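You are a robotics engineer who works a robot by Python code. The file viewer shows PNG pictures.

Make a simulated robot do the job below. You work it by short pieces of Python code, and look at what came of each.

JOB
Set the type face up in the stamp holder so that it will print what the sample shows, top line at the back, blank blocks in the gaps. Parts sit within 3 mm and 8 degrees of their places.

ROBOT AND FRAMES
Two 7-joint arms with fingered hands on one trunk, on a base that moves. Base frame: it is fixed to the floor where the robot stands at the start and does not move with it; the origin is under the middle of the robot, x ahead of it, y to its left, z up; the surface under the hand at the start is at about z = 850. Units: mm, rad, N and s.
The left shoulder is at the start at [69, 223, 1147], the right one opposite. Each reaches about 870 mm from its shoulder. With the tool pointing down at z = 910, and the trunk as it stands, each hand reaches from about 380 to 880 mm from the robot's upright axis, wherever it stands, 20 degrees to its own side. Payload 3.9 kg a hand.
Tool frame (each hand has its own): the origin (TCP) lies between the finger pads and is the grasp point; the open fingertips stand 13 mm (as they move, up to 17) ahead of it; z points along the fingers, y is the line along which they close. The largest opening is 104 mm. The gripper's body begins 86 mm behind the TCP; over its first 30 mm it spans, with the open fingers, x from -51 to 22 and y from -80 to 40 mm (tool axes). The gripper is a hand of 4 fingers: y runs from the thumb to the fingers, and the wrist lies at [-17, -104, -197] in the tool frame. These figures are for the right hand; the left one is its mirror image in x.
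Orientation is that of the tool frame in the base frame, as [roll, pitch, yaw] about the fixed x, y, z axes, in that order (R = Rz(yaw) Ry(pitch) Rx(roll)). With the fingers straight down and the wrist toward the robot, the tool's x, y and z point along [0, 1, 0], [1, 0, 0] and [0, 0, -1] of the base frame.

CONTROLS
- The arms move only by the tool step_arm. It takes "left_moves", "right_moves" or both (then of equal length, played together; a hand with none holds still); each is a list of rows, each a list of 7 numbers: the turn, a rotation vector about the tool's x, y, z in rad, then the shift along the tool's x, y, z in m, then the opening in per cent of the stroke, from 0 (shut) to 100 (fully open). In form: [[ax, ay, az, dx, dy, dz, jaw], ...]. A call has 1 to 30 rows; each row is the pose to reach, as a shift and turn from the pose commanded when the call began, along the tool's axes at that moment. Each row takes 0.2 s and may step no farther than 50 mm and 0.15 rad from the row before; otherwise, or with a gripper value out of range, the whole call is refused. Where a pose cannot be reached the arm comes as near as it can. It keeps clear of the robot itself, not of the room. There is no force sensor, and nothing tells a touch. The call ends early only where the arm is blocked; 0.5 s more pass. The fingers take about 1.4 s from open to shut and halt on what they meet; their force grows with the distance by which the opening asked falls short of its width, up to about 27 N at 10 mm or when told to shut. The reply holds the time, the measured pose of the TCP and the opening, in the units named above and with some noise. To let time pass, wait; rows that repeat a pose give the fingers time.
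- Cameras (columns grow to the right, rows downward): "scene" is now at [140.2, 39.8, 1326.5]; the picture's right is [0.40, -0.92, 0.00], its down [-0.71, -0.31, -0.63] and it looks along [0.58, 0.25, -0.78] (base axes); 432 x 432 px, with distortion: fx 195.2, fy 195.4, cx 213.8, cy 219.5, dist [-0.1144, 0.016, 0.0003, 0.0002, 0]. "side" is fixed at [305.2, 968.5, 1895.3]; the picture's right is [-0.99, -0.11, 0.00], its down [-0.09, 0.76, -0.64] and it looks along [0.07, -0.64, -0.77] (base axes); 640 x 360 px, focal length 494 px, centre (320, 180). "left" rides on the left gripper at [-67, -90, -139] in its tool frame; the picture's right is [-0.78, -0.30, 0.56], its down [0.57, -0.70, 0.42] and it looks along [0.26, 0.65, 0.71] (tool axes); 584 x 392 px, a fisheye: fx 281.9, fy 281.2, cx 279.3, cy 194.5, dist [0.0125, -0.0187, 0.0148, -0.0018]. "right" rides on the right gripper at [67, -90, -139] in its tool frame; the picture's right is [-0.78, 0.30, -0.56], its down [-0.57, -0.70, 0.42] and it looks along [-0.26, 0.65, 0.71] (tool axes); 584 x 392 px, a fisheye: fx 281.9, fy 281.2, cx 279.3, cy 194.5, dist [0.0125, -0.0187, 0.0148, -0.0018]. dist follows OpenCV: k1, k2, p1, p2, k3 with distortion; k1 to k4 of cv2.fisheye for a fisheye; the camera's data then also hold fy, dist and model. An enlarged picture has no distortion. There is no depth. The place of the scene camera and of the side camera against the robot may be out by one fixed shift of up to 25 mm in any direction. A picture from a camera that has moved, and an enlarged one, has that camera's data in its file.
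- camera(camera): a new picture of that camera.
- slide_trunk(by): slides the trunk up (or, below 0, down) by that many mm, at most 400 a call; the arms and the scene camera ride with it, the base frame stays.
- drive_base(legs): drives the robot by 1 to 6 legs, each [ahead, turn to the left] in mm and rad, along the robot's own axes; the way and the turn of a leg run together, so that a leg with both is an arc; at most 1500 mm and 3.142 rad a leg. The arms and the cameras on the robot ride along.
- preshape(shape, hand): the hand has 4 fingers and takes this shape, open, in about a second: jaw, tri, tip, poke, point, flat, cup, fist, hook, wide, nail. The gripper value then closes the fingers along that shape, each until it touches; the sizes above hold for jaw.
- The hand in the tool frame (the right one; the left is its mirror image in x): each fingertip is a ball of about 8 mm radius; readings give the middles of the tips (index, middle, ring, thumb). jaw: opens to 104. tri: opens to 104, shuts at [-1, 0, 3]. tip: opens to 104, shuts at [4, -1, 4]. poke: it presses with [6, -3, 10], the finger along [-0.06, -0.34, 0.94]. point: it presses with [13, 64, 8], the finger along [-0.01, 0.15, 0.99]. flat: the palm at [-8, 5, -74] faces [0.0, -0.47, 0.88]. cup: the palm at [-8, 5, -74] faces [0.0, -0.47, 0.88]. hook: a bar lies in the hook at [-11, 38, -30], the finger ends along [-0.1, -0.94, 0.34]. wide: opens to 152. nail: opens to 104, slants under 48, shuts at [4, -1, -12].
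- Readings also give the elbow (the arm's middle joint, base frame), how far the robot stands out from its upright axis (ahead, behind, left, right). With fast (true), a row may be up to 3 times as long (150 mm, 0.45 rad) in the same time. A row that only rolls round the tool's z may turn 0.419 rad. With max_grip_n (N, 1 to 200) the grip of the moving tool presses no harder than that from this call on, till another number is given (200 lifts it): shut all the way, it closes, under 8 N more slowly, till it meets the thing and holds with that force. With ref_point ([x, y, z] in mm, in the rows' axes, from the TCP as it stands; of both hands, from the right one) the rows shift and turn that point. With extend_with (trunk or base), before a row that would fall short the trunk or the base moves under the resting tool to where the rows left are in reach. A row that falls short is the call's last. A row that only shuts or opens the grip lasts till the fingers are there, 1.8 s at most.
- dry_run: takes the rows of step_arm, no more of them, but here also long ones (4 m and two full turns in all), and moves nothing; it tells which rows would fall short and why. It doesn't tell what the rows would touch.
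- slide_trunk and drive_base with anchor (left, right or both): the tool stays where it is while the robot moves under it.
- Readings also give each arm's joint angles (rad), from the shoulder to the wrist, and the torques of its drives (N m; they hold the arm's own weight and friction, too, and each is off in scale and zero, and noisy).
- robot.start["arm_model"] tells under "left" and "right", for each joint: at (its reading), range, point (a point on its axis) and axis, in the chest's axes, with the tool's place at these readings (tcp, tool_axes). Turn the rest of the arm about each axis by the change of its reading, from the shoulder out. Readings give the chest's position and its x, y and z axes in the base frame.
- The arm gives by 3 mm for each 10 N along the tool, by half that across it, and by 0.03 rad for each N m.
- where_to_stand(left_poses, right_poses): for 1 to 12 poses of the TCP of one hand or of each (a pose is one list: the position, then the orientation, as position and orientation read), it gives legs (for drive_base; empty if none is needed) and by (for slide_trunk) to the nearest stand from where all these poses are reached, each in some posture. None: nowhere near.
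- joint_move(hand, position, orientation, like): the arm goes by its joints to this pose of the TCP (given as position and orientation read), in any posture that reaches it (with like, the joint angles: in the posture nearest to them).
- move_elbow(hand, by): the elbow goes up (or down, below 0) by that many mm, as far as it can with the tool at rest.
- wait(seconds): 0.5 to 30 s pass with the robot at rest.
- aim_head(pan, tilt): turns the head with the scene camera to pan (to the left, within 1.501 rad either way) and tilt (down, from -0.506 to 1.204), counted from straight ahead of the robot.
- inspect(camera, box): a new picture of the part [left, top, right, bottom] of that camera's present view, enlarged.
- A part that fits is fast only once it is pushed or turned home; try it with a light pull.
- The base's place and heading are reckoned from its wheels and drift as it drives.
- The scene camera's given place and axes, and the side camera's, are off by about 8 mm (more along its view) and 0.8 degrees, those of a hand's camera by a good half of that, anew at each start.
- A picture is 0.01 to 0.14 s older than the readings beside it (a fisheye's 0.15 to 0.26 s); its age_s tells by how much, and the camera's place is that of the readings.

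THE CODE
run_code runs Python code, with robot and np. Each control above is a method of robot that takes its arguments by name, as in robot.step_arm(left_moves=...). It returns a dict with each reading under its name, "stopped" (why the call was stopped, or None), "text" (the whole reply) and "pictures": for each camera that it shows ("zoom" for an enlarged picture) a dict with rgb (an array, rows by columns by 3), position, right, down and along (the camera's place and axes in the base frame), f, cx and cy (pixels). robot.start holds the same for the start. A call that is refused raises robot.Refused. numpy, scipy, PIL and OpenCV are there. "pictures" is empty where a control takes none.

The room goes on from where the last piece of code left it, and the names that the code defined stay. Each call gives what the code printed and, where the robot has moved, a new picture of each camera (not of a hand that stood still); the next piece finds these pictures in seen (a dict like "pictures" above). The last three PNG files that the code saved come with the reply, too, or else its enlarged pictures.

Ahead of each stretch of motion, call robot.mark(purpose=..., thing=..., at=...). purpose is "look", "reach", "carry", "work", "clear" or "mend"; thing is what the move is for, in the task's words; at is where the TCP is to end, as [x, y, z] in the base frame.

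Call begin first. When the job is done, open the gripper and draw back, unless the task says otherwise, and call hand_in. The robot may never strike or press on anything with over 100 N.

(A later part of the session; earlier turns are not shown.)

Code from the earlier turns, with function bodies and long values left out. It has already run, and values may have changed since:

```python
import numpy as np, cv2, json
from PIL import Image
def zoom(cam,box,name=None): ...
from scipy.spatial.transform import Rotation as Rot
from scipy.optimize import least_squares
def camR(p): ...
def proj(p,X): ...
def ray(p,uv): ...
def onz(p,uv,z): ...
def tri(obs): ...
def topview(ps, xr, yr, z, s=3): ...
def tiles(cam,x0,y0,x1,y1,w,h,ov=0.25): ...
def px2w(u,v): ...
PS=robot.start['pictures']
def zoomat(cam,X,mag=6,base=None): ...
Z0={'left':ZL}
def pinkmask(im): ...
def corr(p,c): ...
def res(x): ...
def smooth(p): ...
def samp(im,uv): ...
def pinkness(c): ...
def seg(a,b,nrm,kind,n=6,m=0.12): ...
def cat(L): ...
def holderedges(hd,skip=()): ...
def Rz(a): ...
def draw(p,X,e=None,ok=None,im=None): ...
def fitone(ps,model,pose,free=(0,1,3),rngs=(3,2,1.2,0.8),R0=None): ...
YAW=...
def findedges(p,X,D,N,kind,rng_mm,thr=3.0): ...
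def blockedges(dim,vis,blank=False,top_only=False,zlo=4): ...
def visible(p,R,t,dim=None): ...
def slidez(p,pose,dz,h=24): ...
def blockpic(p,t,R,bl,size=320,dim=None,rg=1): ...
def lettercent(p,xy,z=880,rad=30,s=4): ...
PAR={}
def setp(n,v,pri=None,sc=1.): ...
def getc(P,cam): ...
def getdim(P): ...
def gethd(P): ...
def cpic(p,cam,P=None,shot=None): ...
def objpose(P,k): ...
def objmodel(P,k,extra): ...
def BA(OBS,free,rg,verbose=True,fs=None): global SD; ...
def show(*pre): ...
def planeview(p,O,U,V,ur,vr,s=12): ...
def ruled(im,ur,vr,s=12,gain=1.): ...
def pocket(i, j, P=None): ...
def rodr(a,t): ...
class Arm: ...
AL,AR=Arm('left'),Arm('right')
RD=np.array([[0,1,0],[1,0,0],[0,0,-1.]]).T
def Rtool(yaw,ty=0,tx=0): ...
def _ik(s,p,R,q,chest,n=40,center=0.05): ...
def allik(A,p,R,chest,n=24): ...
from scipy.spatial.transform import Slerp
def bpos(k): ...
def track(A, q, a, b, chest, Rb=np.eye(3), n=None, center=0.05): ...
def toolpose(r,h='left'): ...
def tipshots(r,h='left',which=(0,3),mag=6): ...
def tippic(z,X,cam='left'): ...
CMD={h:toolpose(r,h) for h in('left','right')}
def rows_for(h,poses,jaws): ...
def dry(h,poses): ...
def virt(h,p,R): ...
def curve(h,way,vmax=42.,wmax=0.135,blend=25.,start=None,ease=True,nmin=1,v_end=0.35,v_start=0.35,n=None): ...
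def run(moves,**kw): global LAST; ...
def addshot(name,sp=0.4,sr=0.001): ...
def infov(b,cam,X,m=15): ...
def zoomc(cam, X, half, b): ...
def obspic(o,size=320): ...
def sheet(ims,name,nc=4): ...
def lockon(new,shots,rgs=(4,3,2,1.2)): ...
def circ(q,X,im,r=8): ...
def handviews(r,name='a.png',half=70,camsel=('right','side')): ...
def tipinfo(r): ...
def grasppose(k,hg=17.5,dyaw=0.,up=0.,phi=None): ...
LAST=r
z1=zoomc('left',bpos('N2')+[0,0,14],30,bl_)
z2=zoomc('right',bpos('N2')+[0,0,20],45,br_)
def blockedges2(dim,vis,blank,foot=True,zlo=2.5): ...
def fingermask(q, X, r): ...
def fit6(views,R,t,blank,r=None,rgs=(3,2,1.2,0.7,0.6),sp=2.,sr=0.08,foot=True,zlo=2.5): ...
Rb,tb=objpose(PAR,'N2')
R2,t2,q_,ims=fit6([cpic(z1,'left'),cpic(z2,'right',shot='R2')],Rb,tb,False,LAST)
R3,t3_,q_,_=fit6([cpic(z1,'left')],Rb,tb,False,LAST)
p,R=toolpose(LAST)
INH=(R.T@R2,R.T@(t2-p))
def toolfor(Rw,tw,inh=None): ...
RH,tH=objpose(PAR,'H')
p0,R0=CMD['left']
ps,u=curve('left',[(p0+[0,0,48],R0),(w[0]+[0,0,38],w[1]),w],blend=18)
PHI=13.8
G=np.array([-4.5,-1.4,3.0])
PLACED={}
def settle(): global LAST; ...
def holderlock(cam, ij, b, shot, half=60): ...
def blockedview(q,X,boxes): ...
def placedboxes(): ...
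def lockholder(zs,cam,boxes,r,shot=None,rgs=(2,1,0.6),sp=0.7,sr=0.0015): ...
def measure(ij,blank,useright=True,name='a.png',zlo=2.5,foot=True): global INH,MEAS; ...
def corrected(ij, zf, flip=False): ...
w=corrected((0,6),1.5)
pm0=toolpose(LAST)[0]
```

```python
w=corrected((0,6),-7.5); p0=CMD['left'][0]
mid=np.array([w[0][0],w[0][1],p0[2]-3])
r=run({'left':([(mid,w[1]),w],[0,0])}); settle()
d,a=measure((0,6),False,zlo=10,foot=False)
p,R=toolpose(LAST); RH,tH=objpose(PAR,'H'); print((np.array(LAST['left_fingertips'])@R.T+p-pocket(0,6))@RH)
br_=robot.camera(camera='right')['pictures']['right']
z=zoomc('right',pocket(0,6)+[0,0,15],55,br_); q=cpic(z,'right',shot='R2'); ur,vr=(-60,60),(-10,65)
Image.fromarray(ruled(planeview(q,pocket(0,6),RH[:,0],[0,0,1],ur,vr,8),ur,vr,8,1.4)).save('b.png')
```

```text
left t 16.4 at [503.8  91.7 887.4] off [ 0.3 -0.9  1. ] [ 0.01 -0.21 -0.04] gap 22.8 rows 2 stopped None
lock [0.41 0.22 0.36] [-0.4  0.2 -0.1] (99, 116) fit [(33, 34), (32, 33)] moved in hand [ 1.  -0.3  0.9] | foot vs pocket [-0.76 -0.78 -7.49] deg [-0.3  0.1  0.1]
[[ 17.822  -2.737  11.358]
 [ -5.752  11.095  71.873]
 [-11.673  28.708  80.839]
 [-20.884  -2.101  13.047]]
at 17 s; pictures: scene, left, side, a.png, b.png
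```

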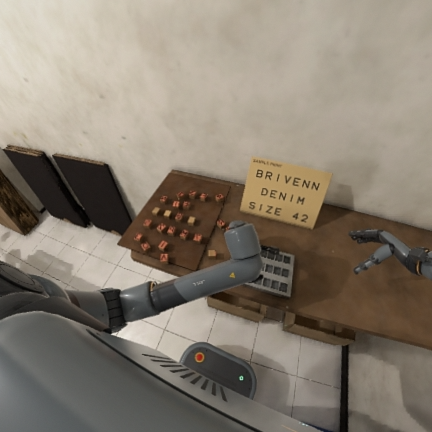

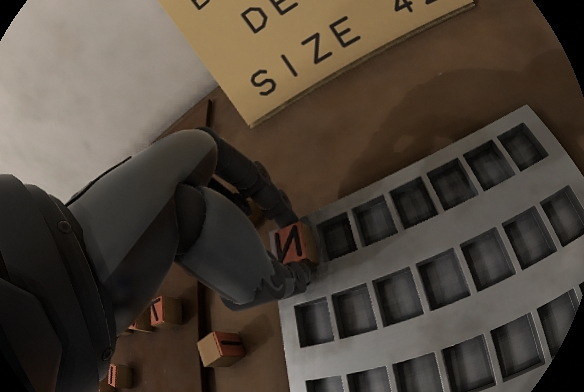

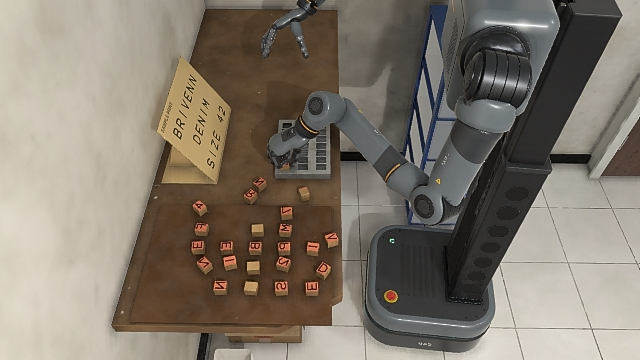

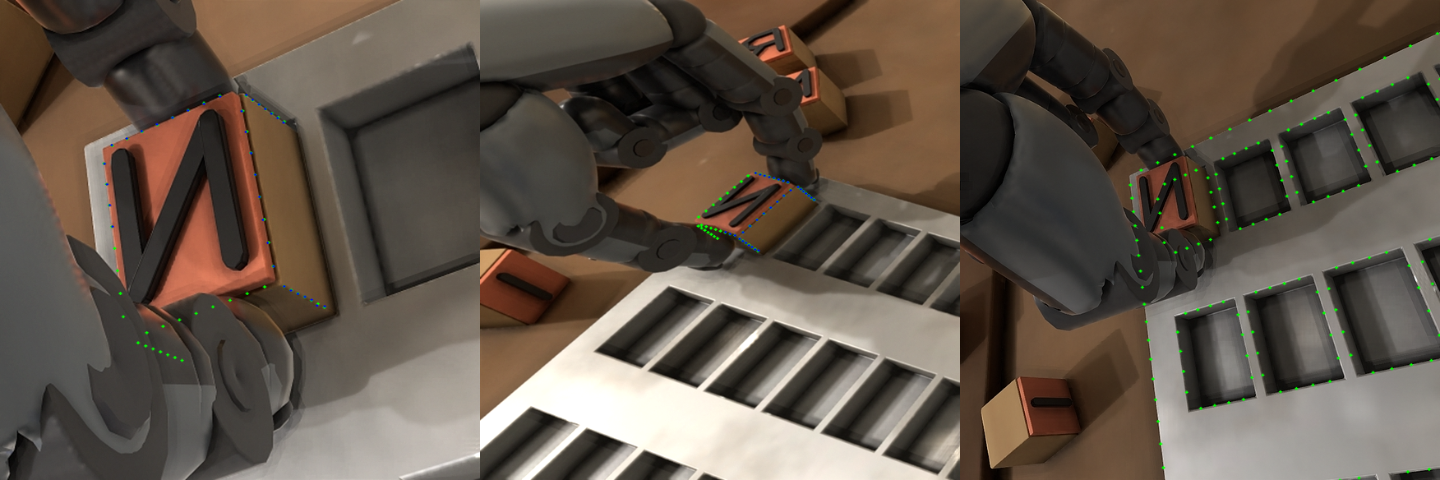

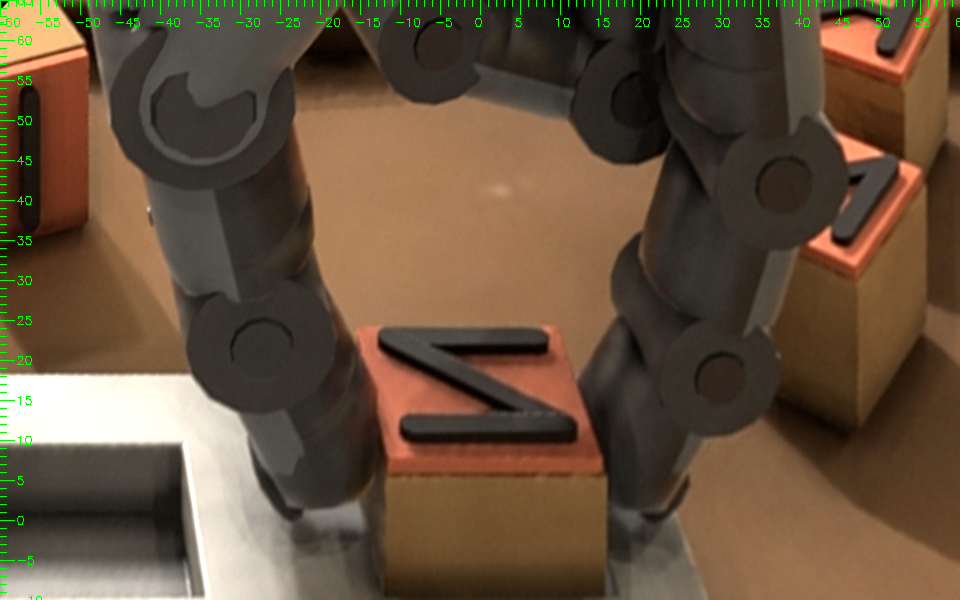

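```python
robot.mark(purpose='clear',thing='type block N',at=(CMD['left'][0]+[0,0,35]).tolist())
r=run({'left':([CMD['left']],[29])}); print(r['left_fingertips'],tipinfo(r))
PLACED[(0,6)]='N2'; LEFT=[k for k in YAW if k!='N2']
def handspheres(gap=38):
    ti=np.array([-8.8,gap/2+7.1,4.2]); tt=np.array([0.7,-gap/2-8.1,2.8]); S=[]
    for u,v,rad in((0,0,8),(3,-2.5,6.5),(4.5,6,8),(9,12,9.5),(12,22,9),(16,33,10.5)): S.append((*(ti+[0,u,-v]),rad))
    for u,v,rad in((0,0,8.5),(3,-2.5,6.5),(3.5,8,9),(7,15,10.5),(10,30,11),(13,42,14)): S.append((*(tt+[0,-u,-v]),rad))
    S+=[(11,24,-38,10.5),(11,12,-38,9),(11,0,-38,10),(31,18,-46,10.5),(31,6,-46,9),(31,-5,-46,10)]
    return np.array(S)
def boxdist(X,R,t,h,l=13.4,w=10.9):
    c=(X-t)@R-[0,0,h/2]; d=np.abs(c)-[l,w,h/2]
    return np.linalg.norm(np.maximum(d,0),axis=-1)+np.minimum(d.max(-1),0)
def clearance(k,others,dyaw=0,gap=38):
    p,R=grasppose(k,dyaw=dyaw); S=handspheres(gap); X=S[:,:3]@R.T+p
    return min((round(float((boxdist(X,*objpose(PAR,o),22 if o[0]=='b' else 25)-S[:,3]).min()),1),o) for o in others if o!=k)
for k in LEFT: print(k,objpose(PAR,k)[1].round(1),round(np.degrees(PAR['a_'+k]),1),clearance(k,LEFT),clearance(k,LEFT,180))
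```

```text
left t 18.2 at [503.9  91.7 887.2] off [ 0.4 -0.9  0.8] [ 0.01 -0.21 -0.04] gap 30.4 rows 1 stopped None
[[-9.1, 21.7, 4.0], [11.4, -3.5, -50.6], [30.2, -6.2, -56.2], [0.7, -23.6, 2.2]] (array([-4.2 , -0.95,  3.1 ]), np.float64(30.3828632147693), np.float64(-12.207000021682855), np.float64(2.275456438254203))
N1 [589.3 463.5 860.6] 4.6 (13.6, 'b1') (9.8, 'b1')
Z [639.6 411.3 860.6] -37.7 (4.6, 'E1') (6.4, 'E1')
E1 [666.9 366.8 860.6] 189.9 (8.8, 'E2') (12.3, 'E2')
F [671.9 315.2 860.6] -2.3 (31.3, 'E1') (33.5, 'E1')
4 [694.1 252.  860.6] -36.9 (25.2, 'F') (25.0, 'F')
I1 [582.5 398.7 860.6] 19.9 (-0.5, 'Z') (2.0, 'Z')
E2 [599.3 360.3 860.6] 9.1 (8.6, 'E1') (9.3, 'B')
R [576.5 194.9 851.6] 60.8 (-6.9, 'N3') (-8.3, 'N3')
N3 [560.3 151.8 851.6] 55.5 (-8.1, 'R') (-6.4, 'R')
b1 [521.6 457.1 860.6] 0.5 (8.6, 'N1') (8.4, 'S')
b2 [526.7 405.4 860.6] 9.4 (3.1, 'I1') (3.5, 'I1')
B [531.7 353.7 860.6] 4.8 (8.5, 'E2') (8.4, 'P')
b3 [536.7 302.  860.6] 9.7 (13.0, 'M') (9.9, 'M')
S [454.  450.4 860.6] 10.2 (10.6, 'b1') (8.7, 'E3')
2 [459.1 388.7 860.6] -12.4 (12.3, 'b2') (16.5, 'b2')
P [464.1 347.1 860.6] 9.7 (9.4, 'B') (9.9, 'I2')
M [469.1 295.4 860.6] -1.5 (9.3, 'b3') (13.5, 'b3')
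7 [474.1 243.8 860.6] 11.1 (27.4, 'M') (29.6, 'M')
E3 [386.5 443.8 860.6] 189.4 (12.1, 'S') (8.5, 'S')
I2 [396.5 340.5 860.6] -1.8 (4.3, 'V') (2.1, 'V')
D [366.1 395.7 860.6] 63.2 (-6.0, 'E3') (-1.3, 'E3')
V [355.2 310.5 860.6] 207.3 (-4.1, 'I2') (-6.2, 'I2')
at 18 s; pictures: scene, left, side
```

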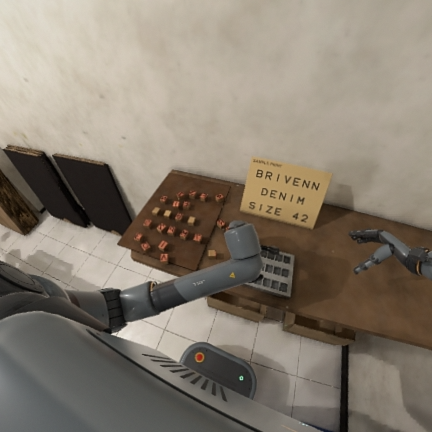

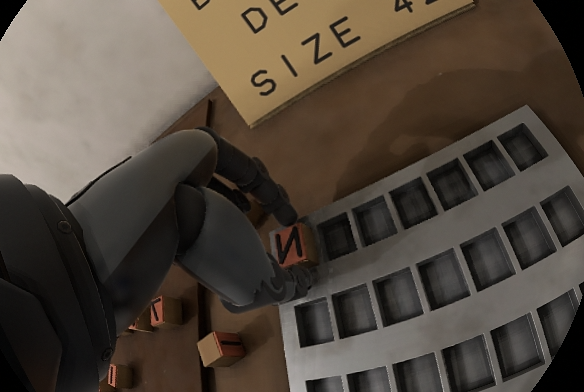

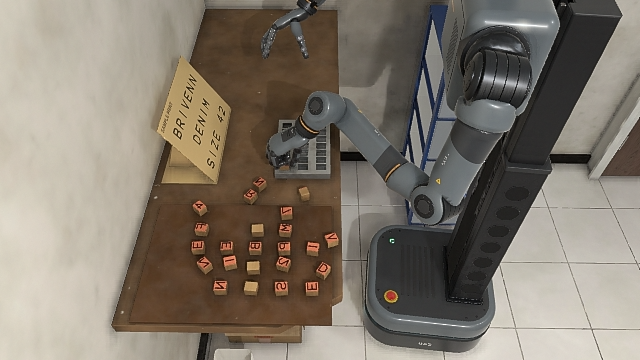

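```python
def Rp_(a,tau=0.,phi=None):
    return Rz(np.radians(a))@RD@Rot.from_euler('y',np.radians(tau)).as_matrix()@Rz(-np.radians(PHI if phi is None else phi))
# the sideways I: block x up, block z along n
an=np.radians(-63.5); nI=np.array([np.cos(an),np.sin(an),0]); RI=np.array([[0,0,1.],np.cross(nI,[0,0,1.]),nI]).T
tI=np.array([441,172,PAR['ztable']+13.4])-nI*12
bl_=robot.camera(camera='left')['pictures']['left']
vs=[cpic(Z0['left']['I3'],'left',shot='L0'),cpic(Z0['right']['I3'],'right',shot='R0'),cpic(Z0['scene']['I3'],'scene'),cpic(zoomc('right',tI+nI*12,30,br_),'right',shot='R2'),cpic(zoomc('left',tI+nI*12,30,bl_),'left')]
RI2,tI2,q_,ims=fit6(vs,RI,tI,False,None,rgs=(4,3,2,1.2,0.7),sp=5,foot=False)
print(q_,tI2,np.degrees(Rot.from_matrix(RI2@RI.T).as_rotvec())); sheet(ims,'a.png',3)
aI=np.degrees(np.arctan2(RI2[1,2],RI2[0,2])); nI=np.array([np.cos(np.radians(aI)),np.sin(np.radians(aI)),0]); print(aI)
gI=tI2+nI*17.3; gI[2]=PAR['ztable']+14
HY=np.degrees(PAR['Ha']); chest=np.array(LAST['chest position']); q0=np.array(LAST['left_joint angles'])
def at(g,R): return np.asarray(g)-R@G,R
def ikpath(ps,q=None):
    q=np.array(LAST['left_joint angles']) if q is None else q; mm=9;em=0
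    for p,R in ps:
        q,err,mg,P=AL.ik(p,R,q,np.array(LAST['chest position']),6); em=max(em,err)
        if mg.min()<mm: mm=mg.min(); jj=mg.argmin()+1
    return round(float(mm),2),int(jj),round(float(em),1),q.round(2)
p0,R0=CMD['left']
for tau in(45,40,35):
    Rk=Rp_(aI+90,tau,16)
    for ij in((0,2),(1,4),(2,1)):
        Rq=Rp_(HY-90,tau-90,16); g=pocket(*ij)+[0,0,11]
        way=[(p0+[0,0,35],R0),at(gI+[0,0,45],Rk),at(gI,Rk),at(gI+[0,0,70],Rk),at((gI+g)/2+[0,0,80],Rp_((aI+HY)/2,tau-45,16)),at(g+[0,0,40],Rq),at(g,Rq)]
        ps,_=curve('left',way)
        print(tau,ij,len(ps),ikpath(ps),dry('left',way).split('\n')[0][:200])
```

```text
[(2, 8), (1, 13), (3, 11), (35, 46), (27, 50)] [433.844 186.136 863.097] [-0.824  0.474  0.662]
-62.83454044031831
45 (0, 2) 30 (0.05, 6, 0.1, array([ 0.92,  0.15, -0.66,  0.71,  1.51, -1.49, -0.52])) every row is in reach
45 (1, 4) 30 (0.05, 6, 0.1, array([ 0.63,  0.39, -0.66,  1.26,  1.51, -1.52, -0.35])) every row is in reach
45 (2, 1) 30 (0.05, 6, 0.1, array([ 0.59,  0.28, -0.74,  1.38,  1.4 , -1.43, -0.18])) every row is in reach
40 (0, 2) 29 (0.05, 6, 7.8, array([ 1.05,  0.06, -0.66,  0.41,  1.59, -1.54, -0.62])) left hand would fall short: row 7 (row 7: the arm is stretched; short by 10.0 mm and 0.0 rad; the last pose is in reach with the trunk moved by -150.0 mm; with extend_with the robot looks for a place 
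40 (1, 4) 29 (0.05, 6, 0.1, array([ 0.68,  0.37, -0.68,  1.14,  1.58, -1.55, -0.36])) every row is in reach
40 (2, 1) 29 (0.05, 6, 0.1, array([ 0.63,  0.26, -0.75,  1.28,  1.49, -1.45, -0.2 ])) every row is in reach
35 (0, 2) 29 (0.06, 6, 26.9, array([ 1.03,  0.06, -0.64,  0.4 ,  1.59, -1.6 , -0.59])) left hand would fall short: row 7 (row 7: the arm is stretched; short by 34.0 mm and 0.017 rad; the last pose is in reach with the trunk moved by -50.0 mm; with extend_with the robot looks for a place
35 (1, 4) 29 (0.06, 6, 0.1, array([ 0.74,  0.33, -0.7 ,  1.  ,  1.66, -1.59, -0.39])) every row is in reach
35 (2, 1) 29 (0.06, 6, 0.1, array([ 0.68,  0.24, -0.76,  1.16,  1.58, -1.48, -0.22])) every row is in reach
at 18 s; pictures: scene, side, a.png
```

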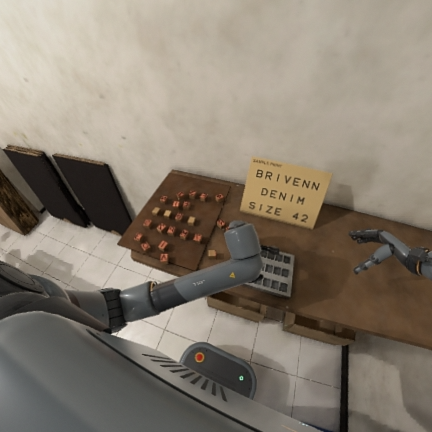

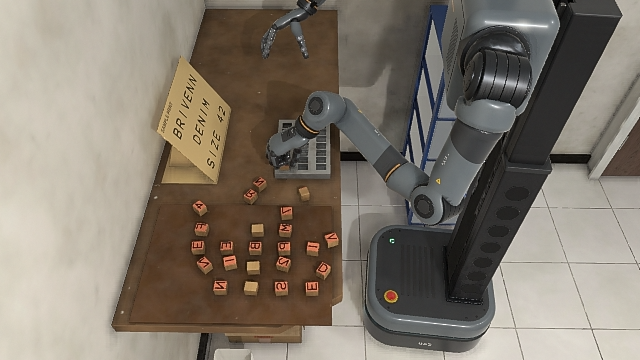

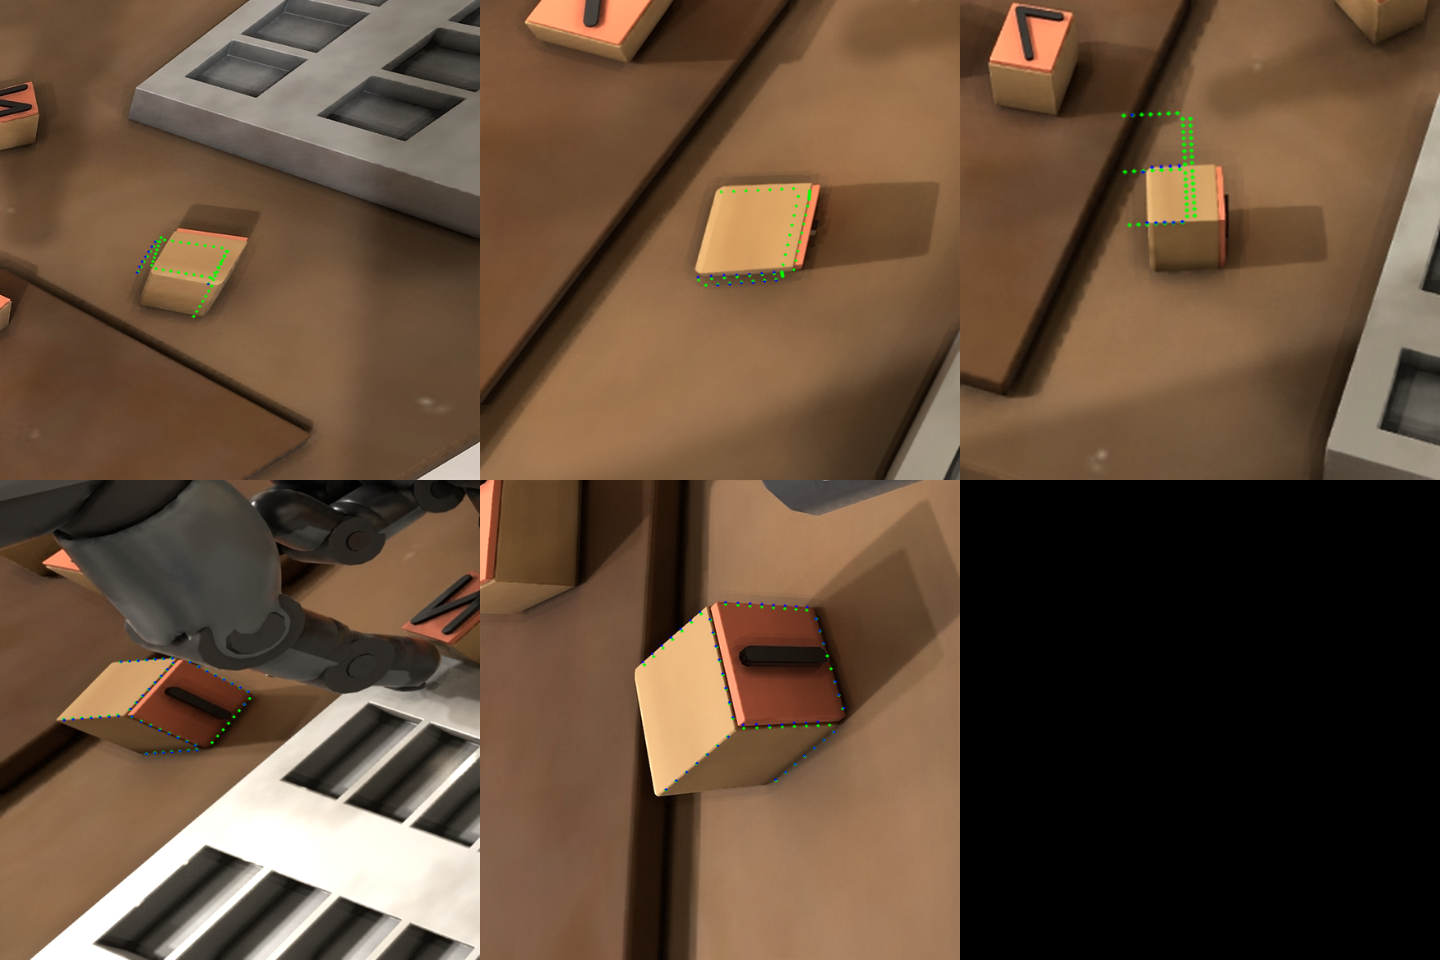

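```python
RI2,tI2,q_,ims=fit6(vs[3:],RI2,tI2,False,None,rgs=(2,1.2,0.7),sp=5,foot=False)
print(q_,tI2,np.degrees(Rot.from_matrix(RI2@RI.T).as_rotvec())); sheet(ims,'a.png',2)
aI=np.degrees(np.arctan2(RI2[1,2],RI2[0,2])); nI=np.array([np.cos(np.radians(aI)),np.sin(np.radians(aI)),0]); print(aI)
gI=tI2+nI*17.3; gI[2]=PAR['ztable']+14
for tau in(45,35):
    Rk=Rp_(aI+90,tau,16)
    ps,_=curve('left',[(p0+[0,0,35],R0),at(gI+[0,0,45],Rk),at(gI,Rk)]); m=ikpath(ps); print(tau,m,AL.ik(*ps[-1],m[3],chest,6)[3][[3,5]].round())
    for q,m,e in allik(AL,*ps[-1],chest,30)[:6]: print('     ',q.round(2),round(m,2),e.round())
    print(dry('left',ps))
Rk=Rp_(aI-90,-45,16)
ps,_=curve('left',[(p0+[0,0,35],R0),at(gI+[0,0,80],Rp_(-70,0)),at(gI+[0,0,45],Rk),at(gI,Rk)]); m=ikpath(ps); print('B',len(ps),m,AL.ik(*ps[-1],m[3],chest,6)[3][[3,5]].round())
print(LAST['left_joint angles'],LAST['left_elbow'])
```

```text
[(42, 46), (28, 49)] [433.873 186.047 863.204] [-0.638  0.266  0.459]
-63.03871725023234
45 (0.05, 6, 0.1, array([ 0.1 , -0.12, -0.59,  1.28, -1.07, -1.86,  1.03])) [[ 121.  168. 1026.]
 [ 415.   -8. 1001.]]
      [ 1.58  0.23 -2.3   1.67  1.43 -1.66  2.31] 0.26 [ 377.  182. 1296.]
      [ 0.06 -0.2  -0.5   1.27 -1.2  -1.79  0.99] 0.2 [ 112.  151. 1029.]
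      [ 1.38  0.33 -2.    1.3  -2.04  1.83 -1.25] 0.17 [ 373.  220. 1254.]
      [ 0.06 -0.13 -0.45  1.65  1.91  1.85 -2.5 ] 0.16 [ 112.  172. 1024.]
every row is in reach
left fingertips at the last pose, as now bent (base frame): [[462.0, 184.0, 866.0], [449.0, 145.0, 912.0], [438.0, 147.0, 929.0], [424.0, 159.0, 865.0]]
35 (0.07, 6, 0.1, array([ 0.06, -0.04, -0.64,  1.46, -0.93, -1.83,  1.09])) [[ 107.  189. 1021.]
 [ 403.   15. 1025.]]
      [-0.   -0.14 -0.54  1.44 -1.08 -1.74  1.03] 0.26 [  95.  167. 1023.]
      [ 1.41  0.48 -2.11  1.82  1.11 -1.75  2.37] 0.25 [ 373.  263. 1274.]
      [ 1.67  0.24 -2.33  1.43 -1.69  1.45 -1.04] 0.24 [ 379.  178. 1325.]
      [ 1.28  0.51 -1.8   1.49 -2.24  1.84 -1.19] 0.16 [ 364.  276. 1244.]
      [ 0.12  0.11 -0.54  1.77  2.28  1.96 -2.33] 0.05 [ 131.  238. 1023.]
every row is in reach
left fingertips at the last pose, as now bent (base frame): [[462.0, 184.0, 866.0], [445.0, 152.0, 916.0], [433.0, 157.0, 932.0], [424.0, 159.0, 865.0]]
B 25 (0.19, 6, 0.0, array([ 1.12,  0.43, -1.53,  1.05,  1.88, -1.76, -1.33])) [[ 352.  264. 1203.]
 [ 597.   97. 1012.]]
[0.129, 0.3, -0.771, 1.833, -0.305, -1.445, 1.155] [131.6, 285.6, 1029.1]
at 18 s; pictures: scene, side, a.png
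```

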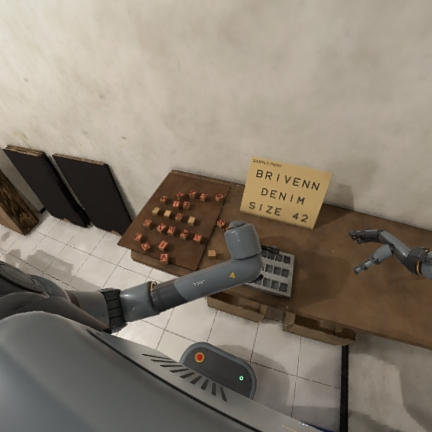

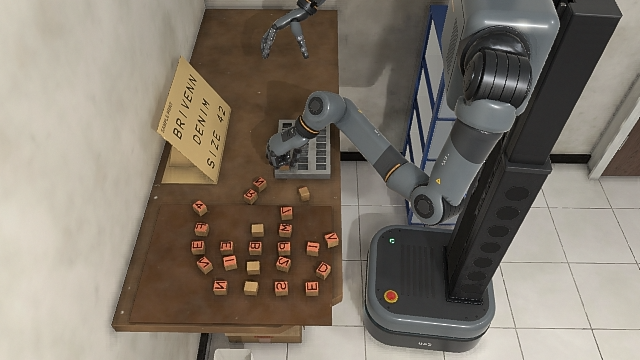

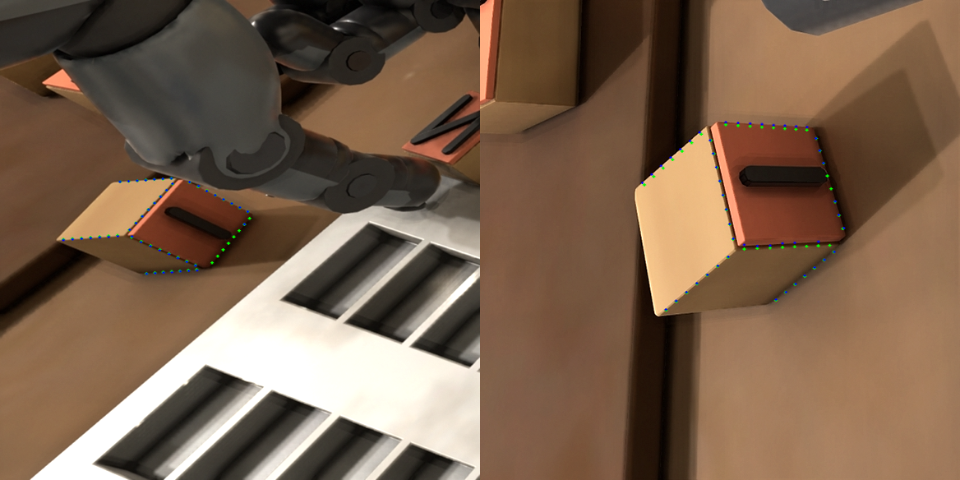

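```python
def raw(p,cam):
    q=dict(p); [q.__setitem__(a,PS[cam][a]) for a in('position','right','down','along')]; return q
vs[:3]=[cpic(raw(Z0['left']['I3'],'left'),'left',shot='L0'),cpic(raw(Z0['right']['I3'],'right'),'right',shot='R0'),cpic(raw(Z0['scene']['I3'],'scene'),'scene')]
RI2,tI2,q_,ims=fit6(vs[1:],RI2,np.array([434.3,183.3,865]),False,None,rgs=(1.5,1.2,0.7),sp=5,foot=False)
print(q_,tI2,np.degrees(Rot.from_matrix(RI2@RI.T).as_rotvec())); sheet(ims,'a.png',2)
aI=np.degrees(np.arctan2(RI2[1,2],RI2[0,2])); nI=np.array([np.cos(np.radians(aI)),np.sin(np.radians(aI)),0]); print(aI)
gI=tI2+nI*17.; gI[2]=PAR['ztable']+14; print(gI)
def bodyspheres(gap=38):
    return np.vstack([handspheres(gap),[[-67,-90,-139,28],[-15,-45,-70,22],[-5,10,-95,25],[30,20,-90,22],[17,-60,-140,42],[17,-104,-197,50],[-45,-95,-165,20]]])
def worldclear(p,R,gap=38,skip=(),held=None):
    S=bodyspheres(gap); X=S[:,:3]@R.T+p; rad=S[:,3]
    RH,tH=objpose(PAR,'H'); out=[((X[:,2]-rad-PAR['ztable']).min(),'table'),((boxdist(X,RH,tH-[0,0,21],21,75,105)-rad).min(),'holder')]
    out+=[((boxdist(X,*objpose(PAR,o),25)-rad).min(),o) for o in LEFT if o not in skip]
    out+=[((boxdist(X,R_,t_,25)-rad).min(),str(ij)) for (R_,t_,h),ij in zip(placedboxes(),PLACED) if ij not in skip]
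    return [(round(float(a),1),b) for a,b in sorted(out)[:3]]
Rk=Rp_(aI+90,43,16)
print(worldclear(*at(gI,Rk),32))
for ij in((0,2),(1,4),(2,1)): print(ij,worldclear(*at(pocket(*ij)+[0,0,11],Rp_(HY-90,-47,16)),28))
```

```text
[(16, 36), (17, 21), (45, 46), (8, 45)] [434.04  182.997 865.201] [-0.362 -0.033  0.328]
-63.17190726738812
[441.712 167.827 865.555]
[(4.4, 'table'), (9.6, 'holder'), (29.0, '(0, 6)')]
(0, 2) [(-0.1, 'holder'), (20.6, 'table'), (56.1, '(0, 6)')]
(1, 4) [(-0.1, 'holder'), (15.7, '(0, 6)'), (20.6, 'table')]
(2, 1) [(-0.1, 'holder'), (20.6, 'table'), (66.4, '(0, 6)')]
at 18 s; pictures: a.png
```

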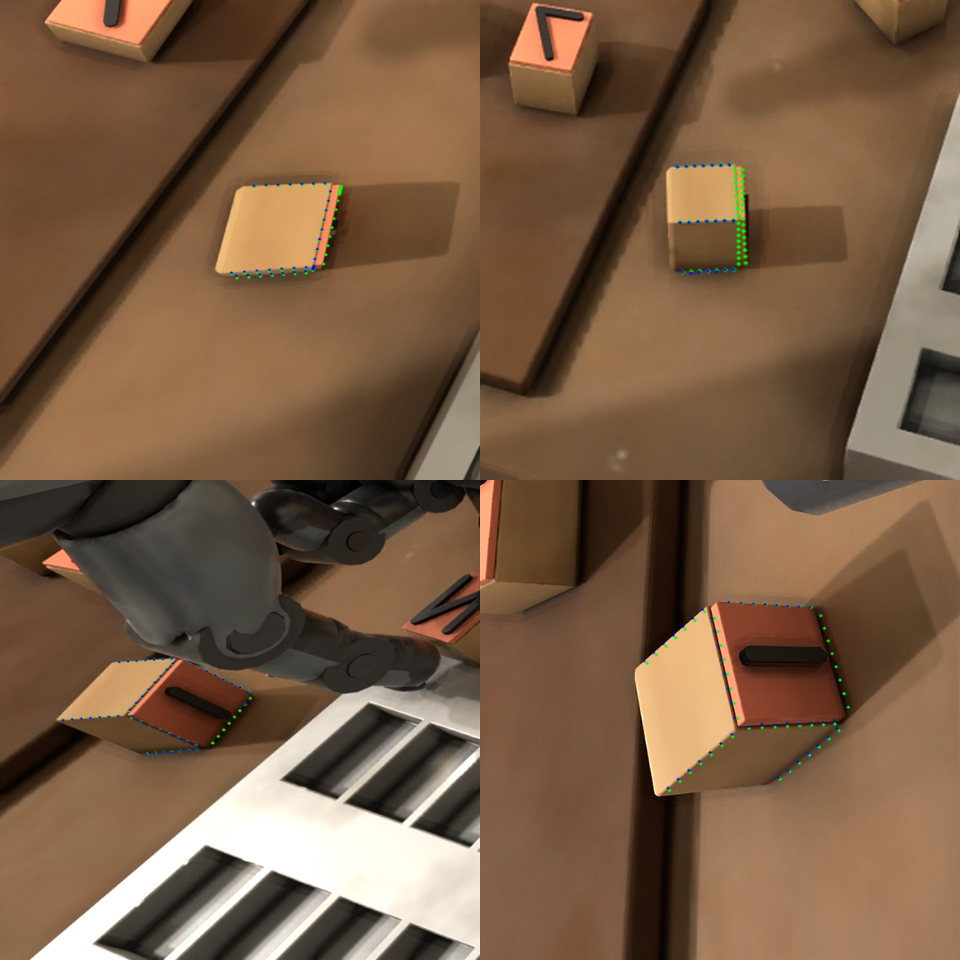

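```python
def jawplan(u,keys):
    # keys: list of (way fraction, jaw)
    return np.interp(u,[a for a,b in keys],[b for a,b in keys]).tolist()
def pathclear(ps,gap=38,skip=()):
    return min((worldclear(p,R,gap,skip)[0]+(i,) for i,(p,R) in enumerate(ps)))
p0,R0=CMD['left']
way=[(p0+[0,0,42],R0),at(gI+[0,0,52],Rk),at(gI,Rk)]
ps,u=curve('left',way,blend=16,v_end=0.2); print(len(ps),u.round(2),[worldclear(p,R,34,[(0,6)] if i<2 else ())[0] for i,(p,R) in enumerate(ps)])
t=dry('left',ps); print(t)
if 'every row' in t:
    robot.mark(purpose='reach',thing='type block I (lying on its side)',at=ps[-1][0].tolist())
    r=run({'left':(ps,jawplan(u,[(0,29),(0.8,29),(1.4,33),(3,33)]))}); settle()
    print(LAST['left_joint angles'],LAST['left_elbow'],tipinfo(LAST))
    p,R=toolpose(LAST); print((np.array(LAST['left_fingertips'])@R.T+p-tI2)@RI2)
    bl_=robot.camera(camera='left')['pictures']['left']; z1=zoomc('left',gI,35,bl_)
    R2,t2,q_,ims=fit6([cpic(z1,'left')],RI2,tI2,False,LAST,foot=False); print(q_,t2-tI2); sheet(ims,'a.png',1)
```

```text
11 [0.34 1.02 1.19 1.34 1.49 1.65 1.8  1.96 2.46 2.82 3.  ] [(15.6, 'holder'), (39.7, 'holder'), (26.5, '(0, 6)'), (31.5, '(0, 6)'), (40.5, '(0, 6)'), (44.5, 'holder'), (49.6, 'holder'), (52.3, 'holder'), (32.3, 'table'), (13.5, 'table'), (4.2, 'table')]
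every row is in reach
left fingertips at the last pose, as now bent (base frame): [[463.0, 181.0, 866.0], [448.0, 143.0, 913.0], [437.0, 146.0, 930.0], [424.0, 157.0, 865.0]]
left t 20.9 at [441.3 170.3 871.7] off [0.1 1.2 0.7] [ 0.21 -0.03  0.27] gap 31.2 rows 11 stopped None
[0.166, 0.005, -0.735, 1.337, -0.862, -1.958, 1.11] [138.6, 201.6, 1029.1] (array([-4.45, -0.9 ,  3.45]), np.float64(33.77850941922629), np.float64(-10.06800329427972), np.float64(1.2860157819288005))
[[  2.6   -25.815  13.287]
 [ 46.083   5.659  39.283]
 [ 64.189  14.143  31.404]
 [ -0.396  23.645  18.051]]
[(36, 40)] [-0.51  -0.041 -0.314]
at 21 s; pictures: scene, left, side, a.png
```

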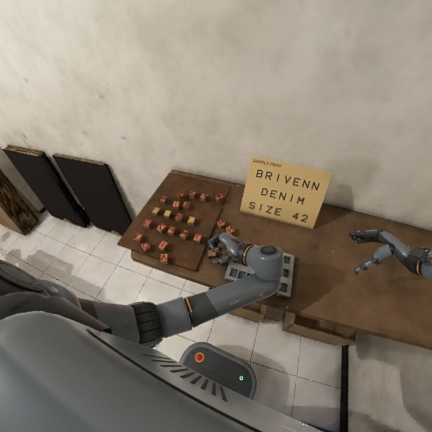

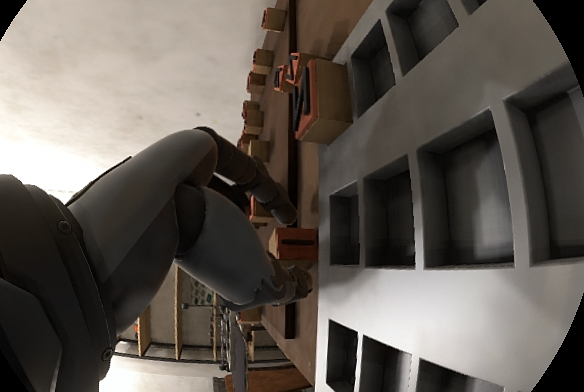

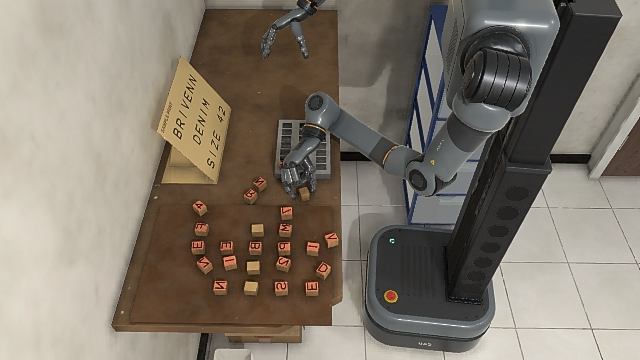

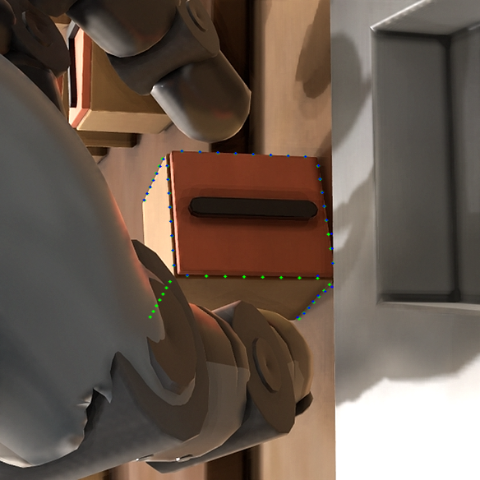

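```python
p0,R0=CMD['left']; w=(p0+nI*1.6-[0,0,0.5],R0)
r=run({'left':([w,w],[33,0])},max_grip_n=8); settle(); print(LAST['left_finger_gap'],tipinfo(LAST))
p,R=toolpose(LAST); print((np.array(LAST['left_fingertips'])@R.T+p-tI2)@RI2)
bl_=robot.camera(camera='left')['pictures']['left']; z1=zoomc('left',gI,30,bl_)
R2,t2,q_,ims=fit6([cpic(z1,'left')],RI2,tI2,False,LAST,foot=False); print(q_,t2-tI2,np.degrees(Rot.from_matrix(R2@RI2.T).as_rotvec())); sheet(ims,'a.png',1)
INH=(R.T@R2,R.T@(t2-p))
RH,tH=objpose(PAR,'H')
for Rw in(RH,RH@Rz(np.pi)):
    w=toolfor(Rw,pocket(2,1)+[0,0,6]); print(w[0],np.degrees(Rot.from_matrix(w[1]@Rp_(HY-90,-47,16).T).magnitude()))
```

```text
left t 22.8 at [441.7 167.  870.2] off [-0.2 -0.7 -0.3] [-0.01 -0.21  0.31] gap 16.4 rows 2 stopped None
16.2 (array([-3.5 , -0.75,  3.45]), np.float64(16.804572851966846), np.float64(-15.945395900922854), np.float64(3.089156375336539))
[[ -0.583 -16.257  17.319]
 [ 50.791   6.515  48.065]
 [ 68.025  15.76   40.677]
 [  0.453  16.503  18.68 ]]
[(23, 30)] [ 0.883 -1.656  2.548] [-1.404  2.248  1.947]
[421.245 -53.406 894.104] 3.4118871736719334
[416.983 -56.02  894.104] 177.04995721485093
at 23 s; pictures: scene, left, side, a.png
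```

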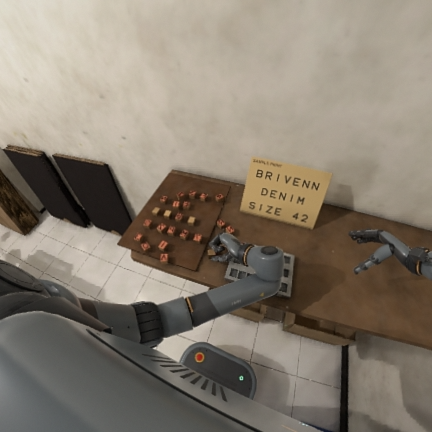

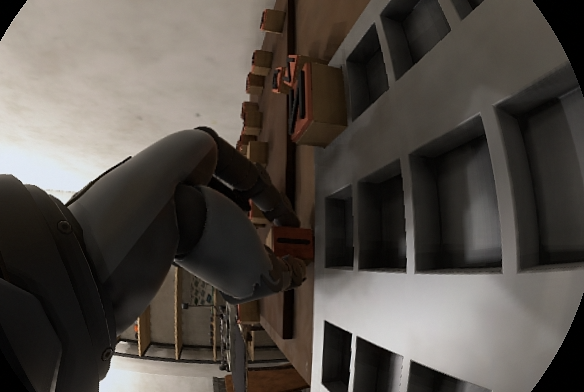

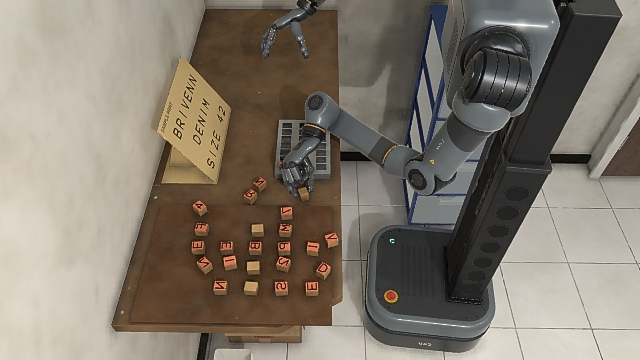

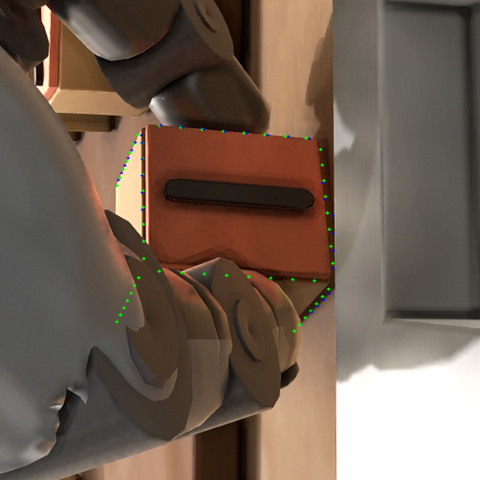

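```python
INH=(R.T@RI2,R.T@((t2+tI2)/2-p))
p0,R0=CMD['left']; w=toolfor(RH,pocket(2,1)+[0,0,12])
Rm=Slerp([0,1],Rot.from_matrix([R0,w[1]]))(0.5).as_matrix()
print(np.degrees(Rot.from_matrix(R0.T@w[1]).magnitude()),Rm[:,2])
way=[(p0+[0,0,50],R0),((p0+w[0])/2+[0,0,65],Rm),(w[0]+[0,0,28],w[1]),w]
ps,u=curve('left',way,blend=16,v_end=0.25); print(len(ps),[worldclear(p,R,22)[0] for p,R in ps]); print(ikpath(ps))
t=dry('left',ps); print(t)
```

```text
132.21343135993808 [-0.38   0.17  -0.909]
21 [(20.2, 'table'), (50.0, 'table'), (54.0, 'holder'), (51.0, 'holder'), (45.5, 'holder'), (42.7, '(0, 6)'), (43.6, '(0, 6)'), (48.0, '(0, 6)'), (51.3, 'holder'), (54.6, 'holder'), (55.3, 'holder'), (53.5, 'holder'), (51.9, 'holder'), (50.6, 'holder'), (49.6, 'holder'), (48.8, 'holder'), (48.2, 'holder'), (47.8, 'holder'), (45.3, 'holder'), (30.5, 'holder'), (19.5, 'holder')]
(0.06, 6, 0.1, array([ 0.58,  0.29, -0.71,  1.42,  1.41, -1.47, -0.13]))
every row is in reach
left fingertips at the last pose, as now bent (base frame): [[420.0, -71.0, 900.0], [468.0, -42.0, 930.0], [486.0, -32.0, 924.0], [417.0, -38.0, 901.0]]
at 23 s; pictures: scene, side
```

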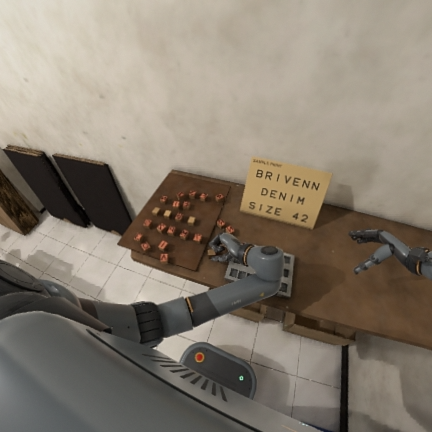

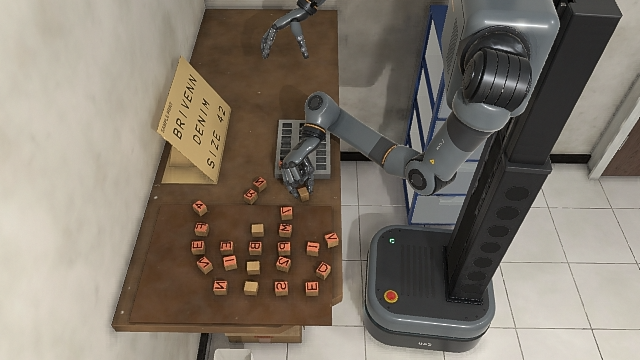

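```python
robot.mark(purpose='carry',thing='type block I',at=(w[0]-[0,0,18]).tolist())
r=run({'left':(ps,[0]*len(ps))}); settle()
print(LAST['left_position'],LAST['left_joint angles'],LAST['left_finger_gap'])
d,a=measure((2,1),False)
```

```text
left t 28.1 at [423.  -53.8 900.3] off [ 0.3  0.1 -0.8] [-0.09  0.03  0.09] gap 16.3 rows 21 stopped None
[425.2, -52.9, 900.6] [0.531, 0.206, -0.613, 1.401, 1.302, -1.553, -0.155] 16.3
lock [ 1.52  0.91 -0.86] [-1.1  1.8  0.1] (70, 87) fit [(23, 37), (31, 42)] moved in hand [-2.  -1.3  1.6] | foot vs pocket [-0.11  1.4  12.13] deg [0.5 0.5 0.1]
at 29 s; pictures: scene, left, side, a.png
```

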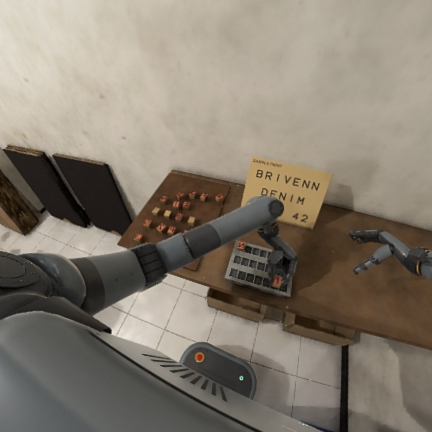

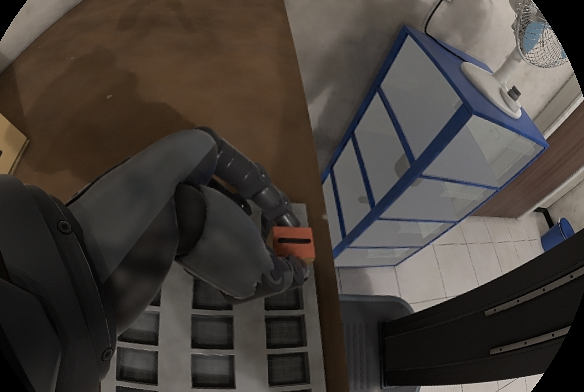

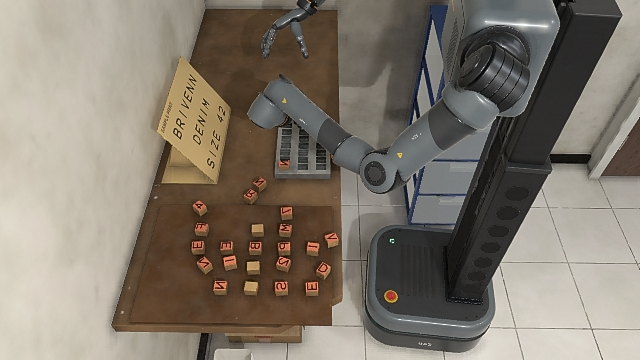

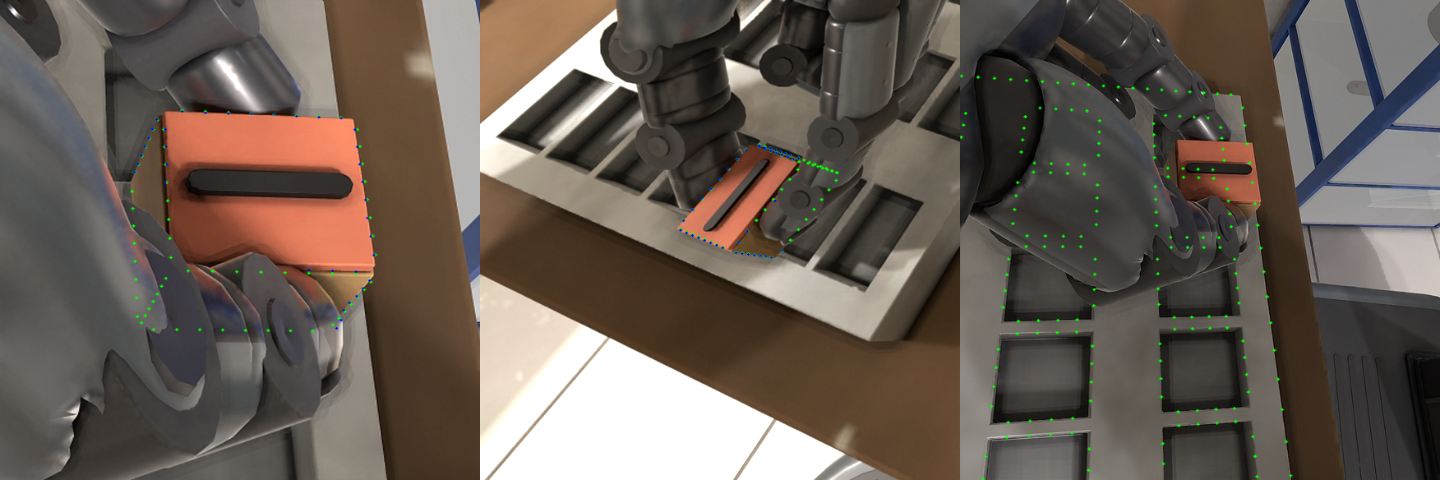

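```python
w=corrected((2,1),2.5); ps,_=curve('left',[w],vmax=12,nmin=2)
r=run({'left':(ps,[0]*len(ps))}); settle(); print(LAST['left_position'])
d,a=measure((2,1),False)
p,R=toolpose(LAST); print((np.array(LAST['left_fingertips'])@R.T+p-MEAS[1])@RH)
```

```text
left t 29.6 at [424.  -54.9 889.4] off [ 1.2  0.3 -2.1] [ 0.14 -0.08  0.36] gap 16.3 rows 3 stopped None
[423.9, -54.9, 889.4]
lock [0.49 0.27 0.03] [-0.3  0.4 -0.2] (15, 21) fit [(9, 12), (36, 46)] moved in hand [-1.1  1.3 -3.6] | foot vs pocket [ 0.72 -2.05  3.84] deg [-2.  -0.7 -2.4]
[[ -1.362 -15.32   12.909]
 [ 51.848   8.149  46.584]
 [ 69.618  14.305  37.371]
 [ -1.275  17.65   13.882]]
at 30 s; pictures: scene, left, side, a.png
```

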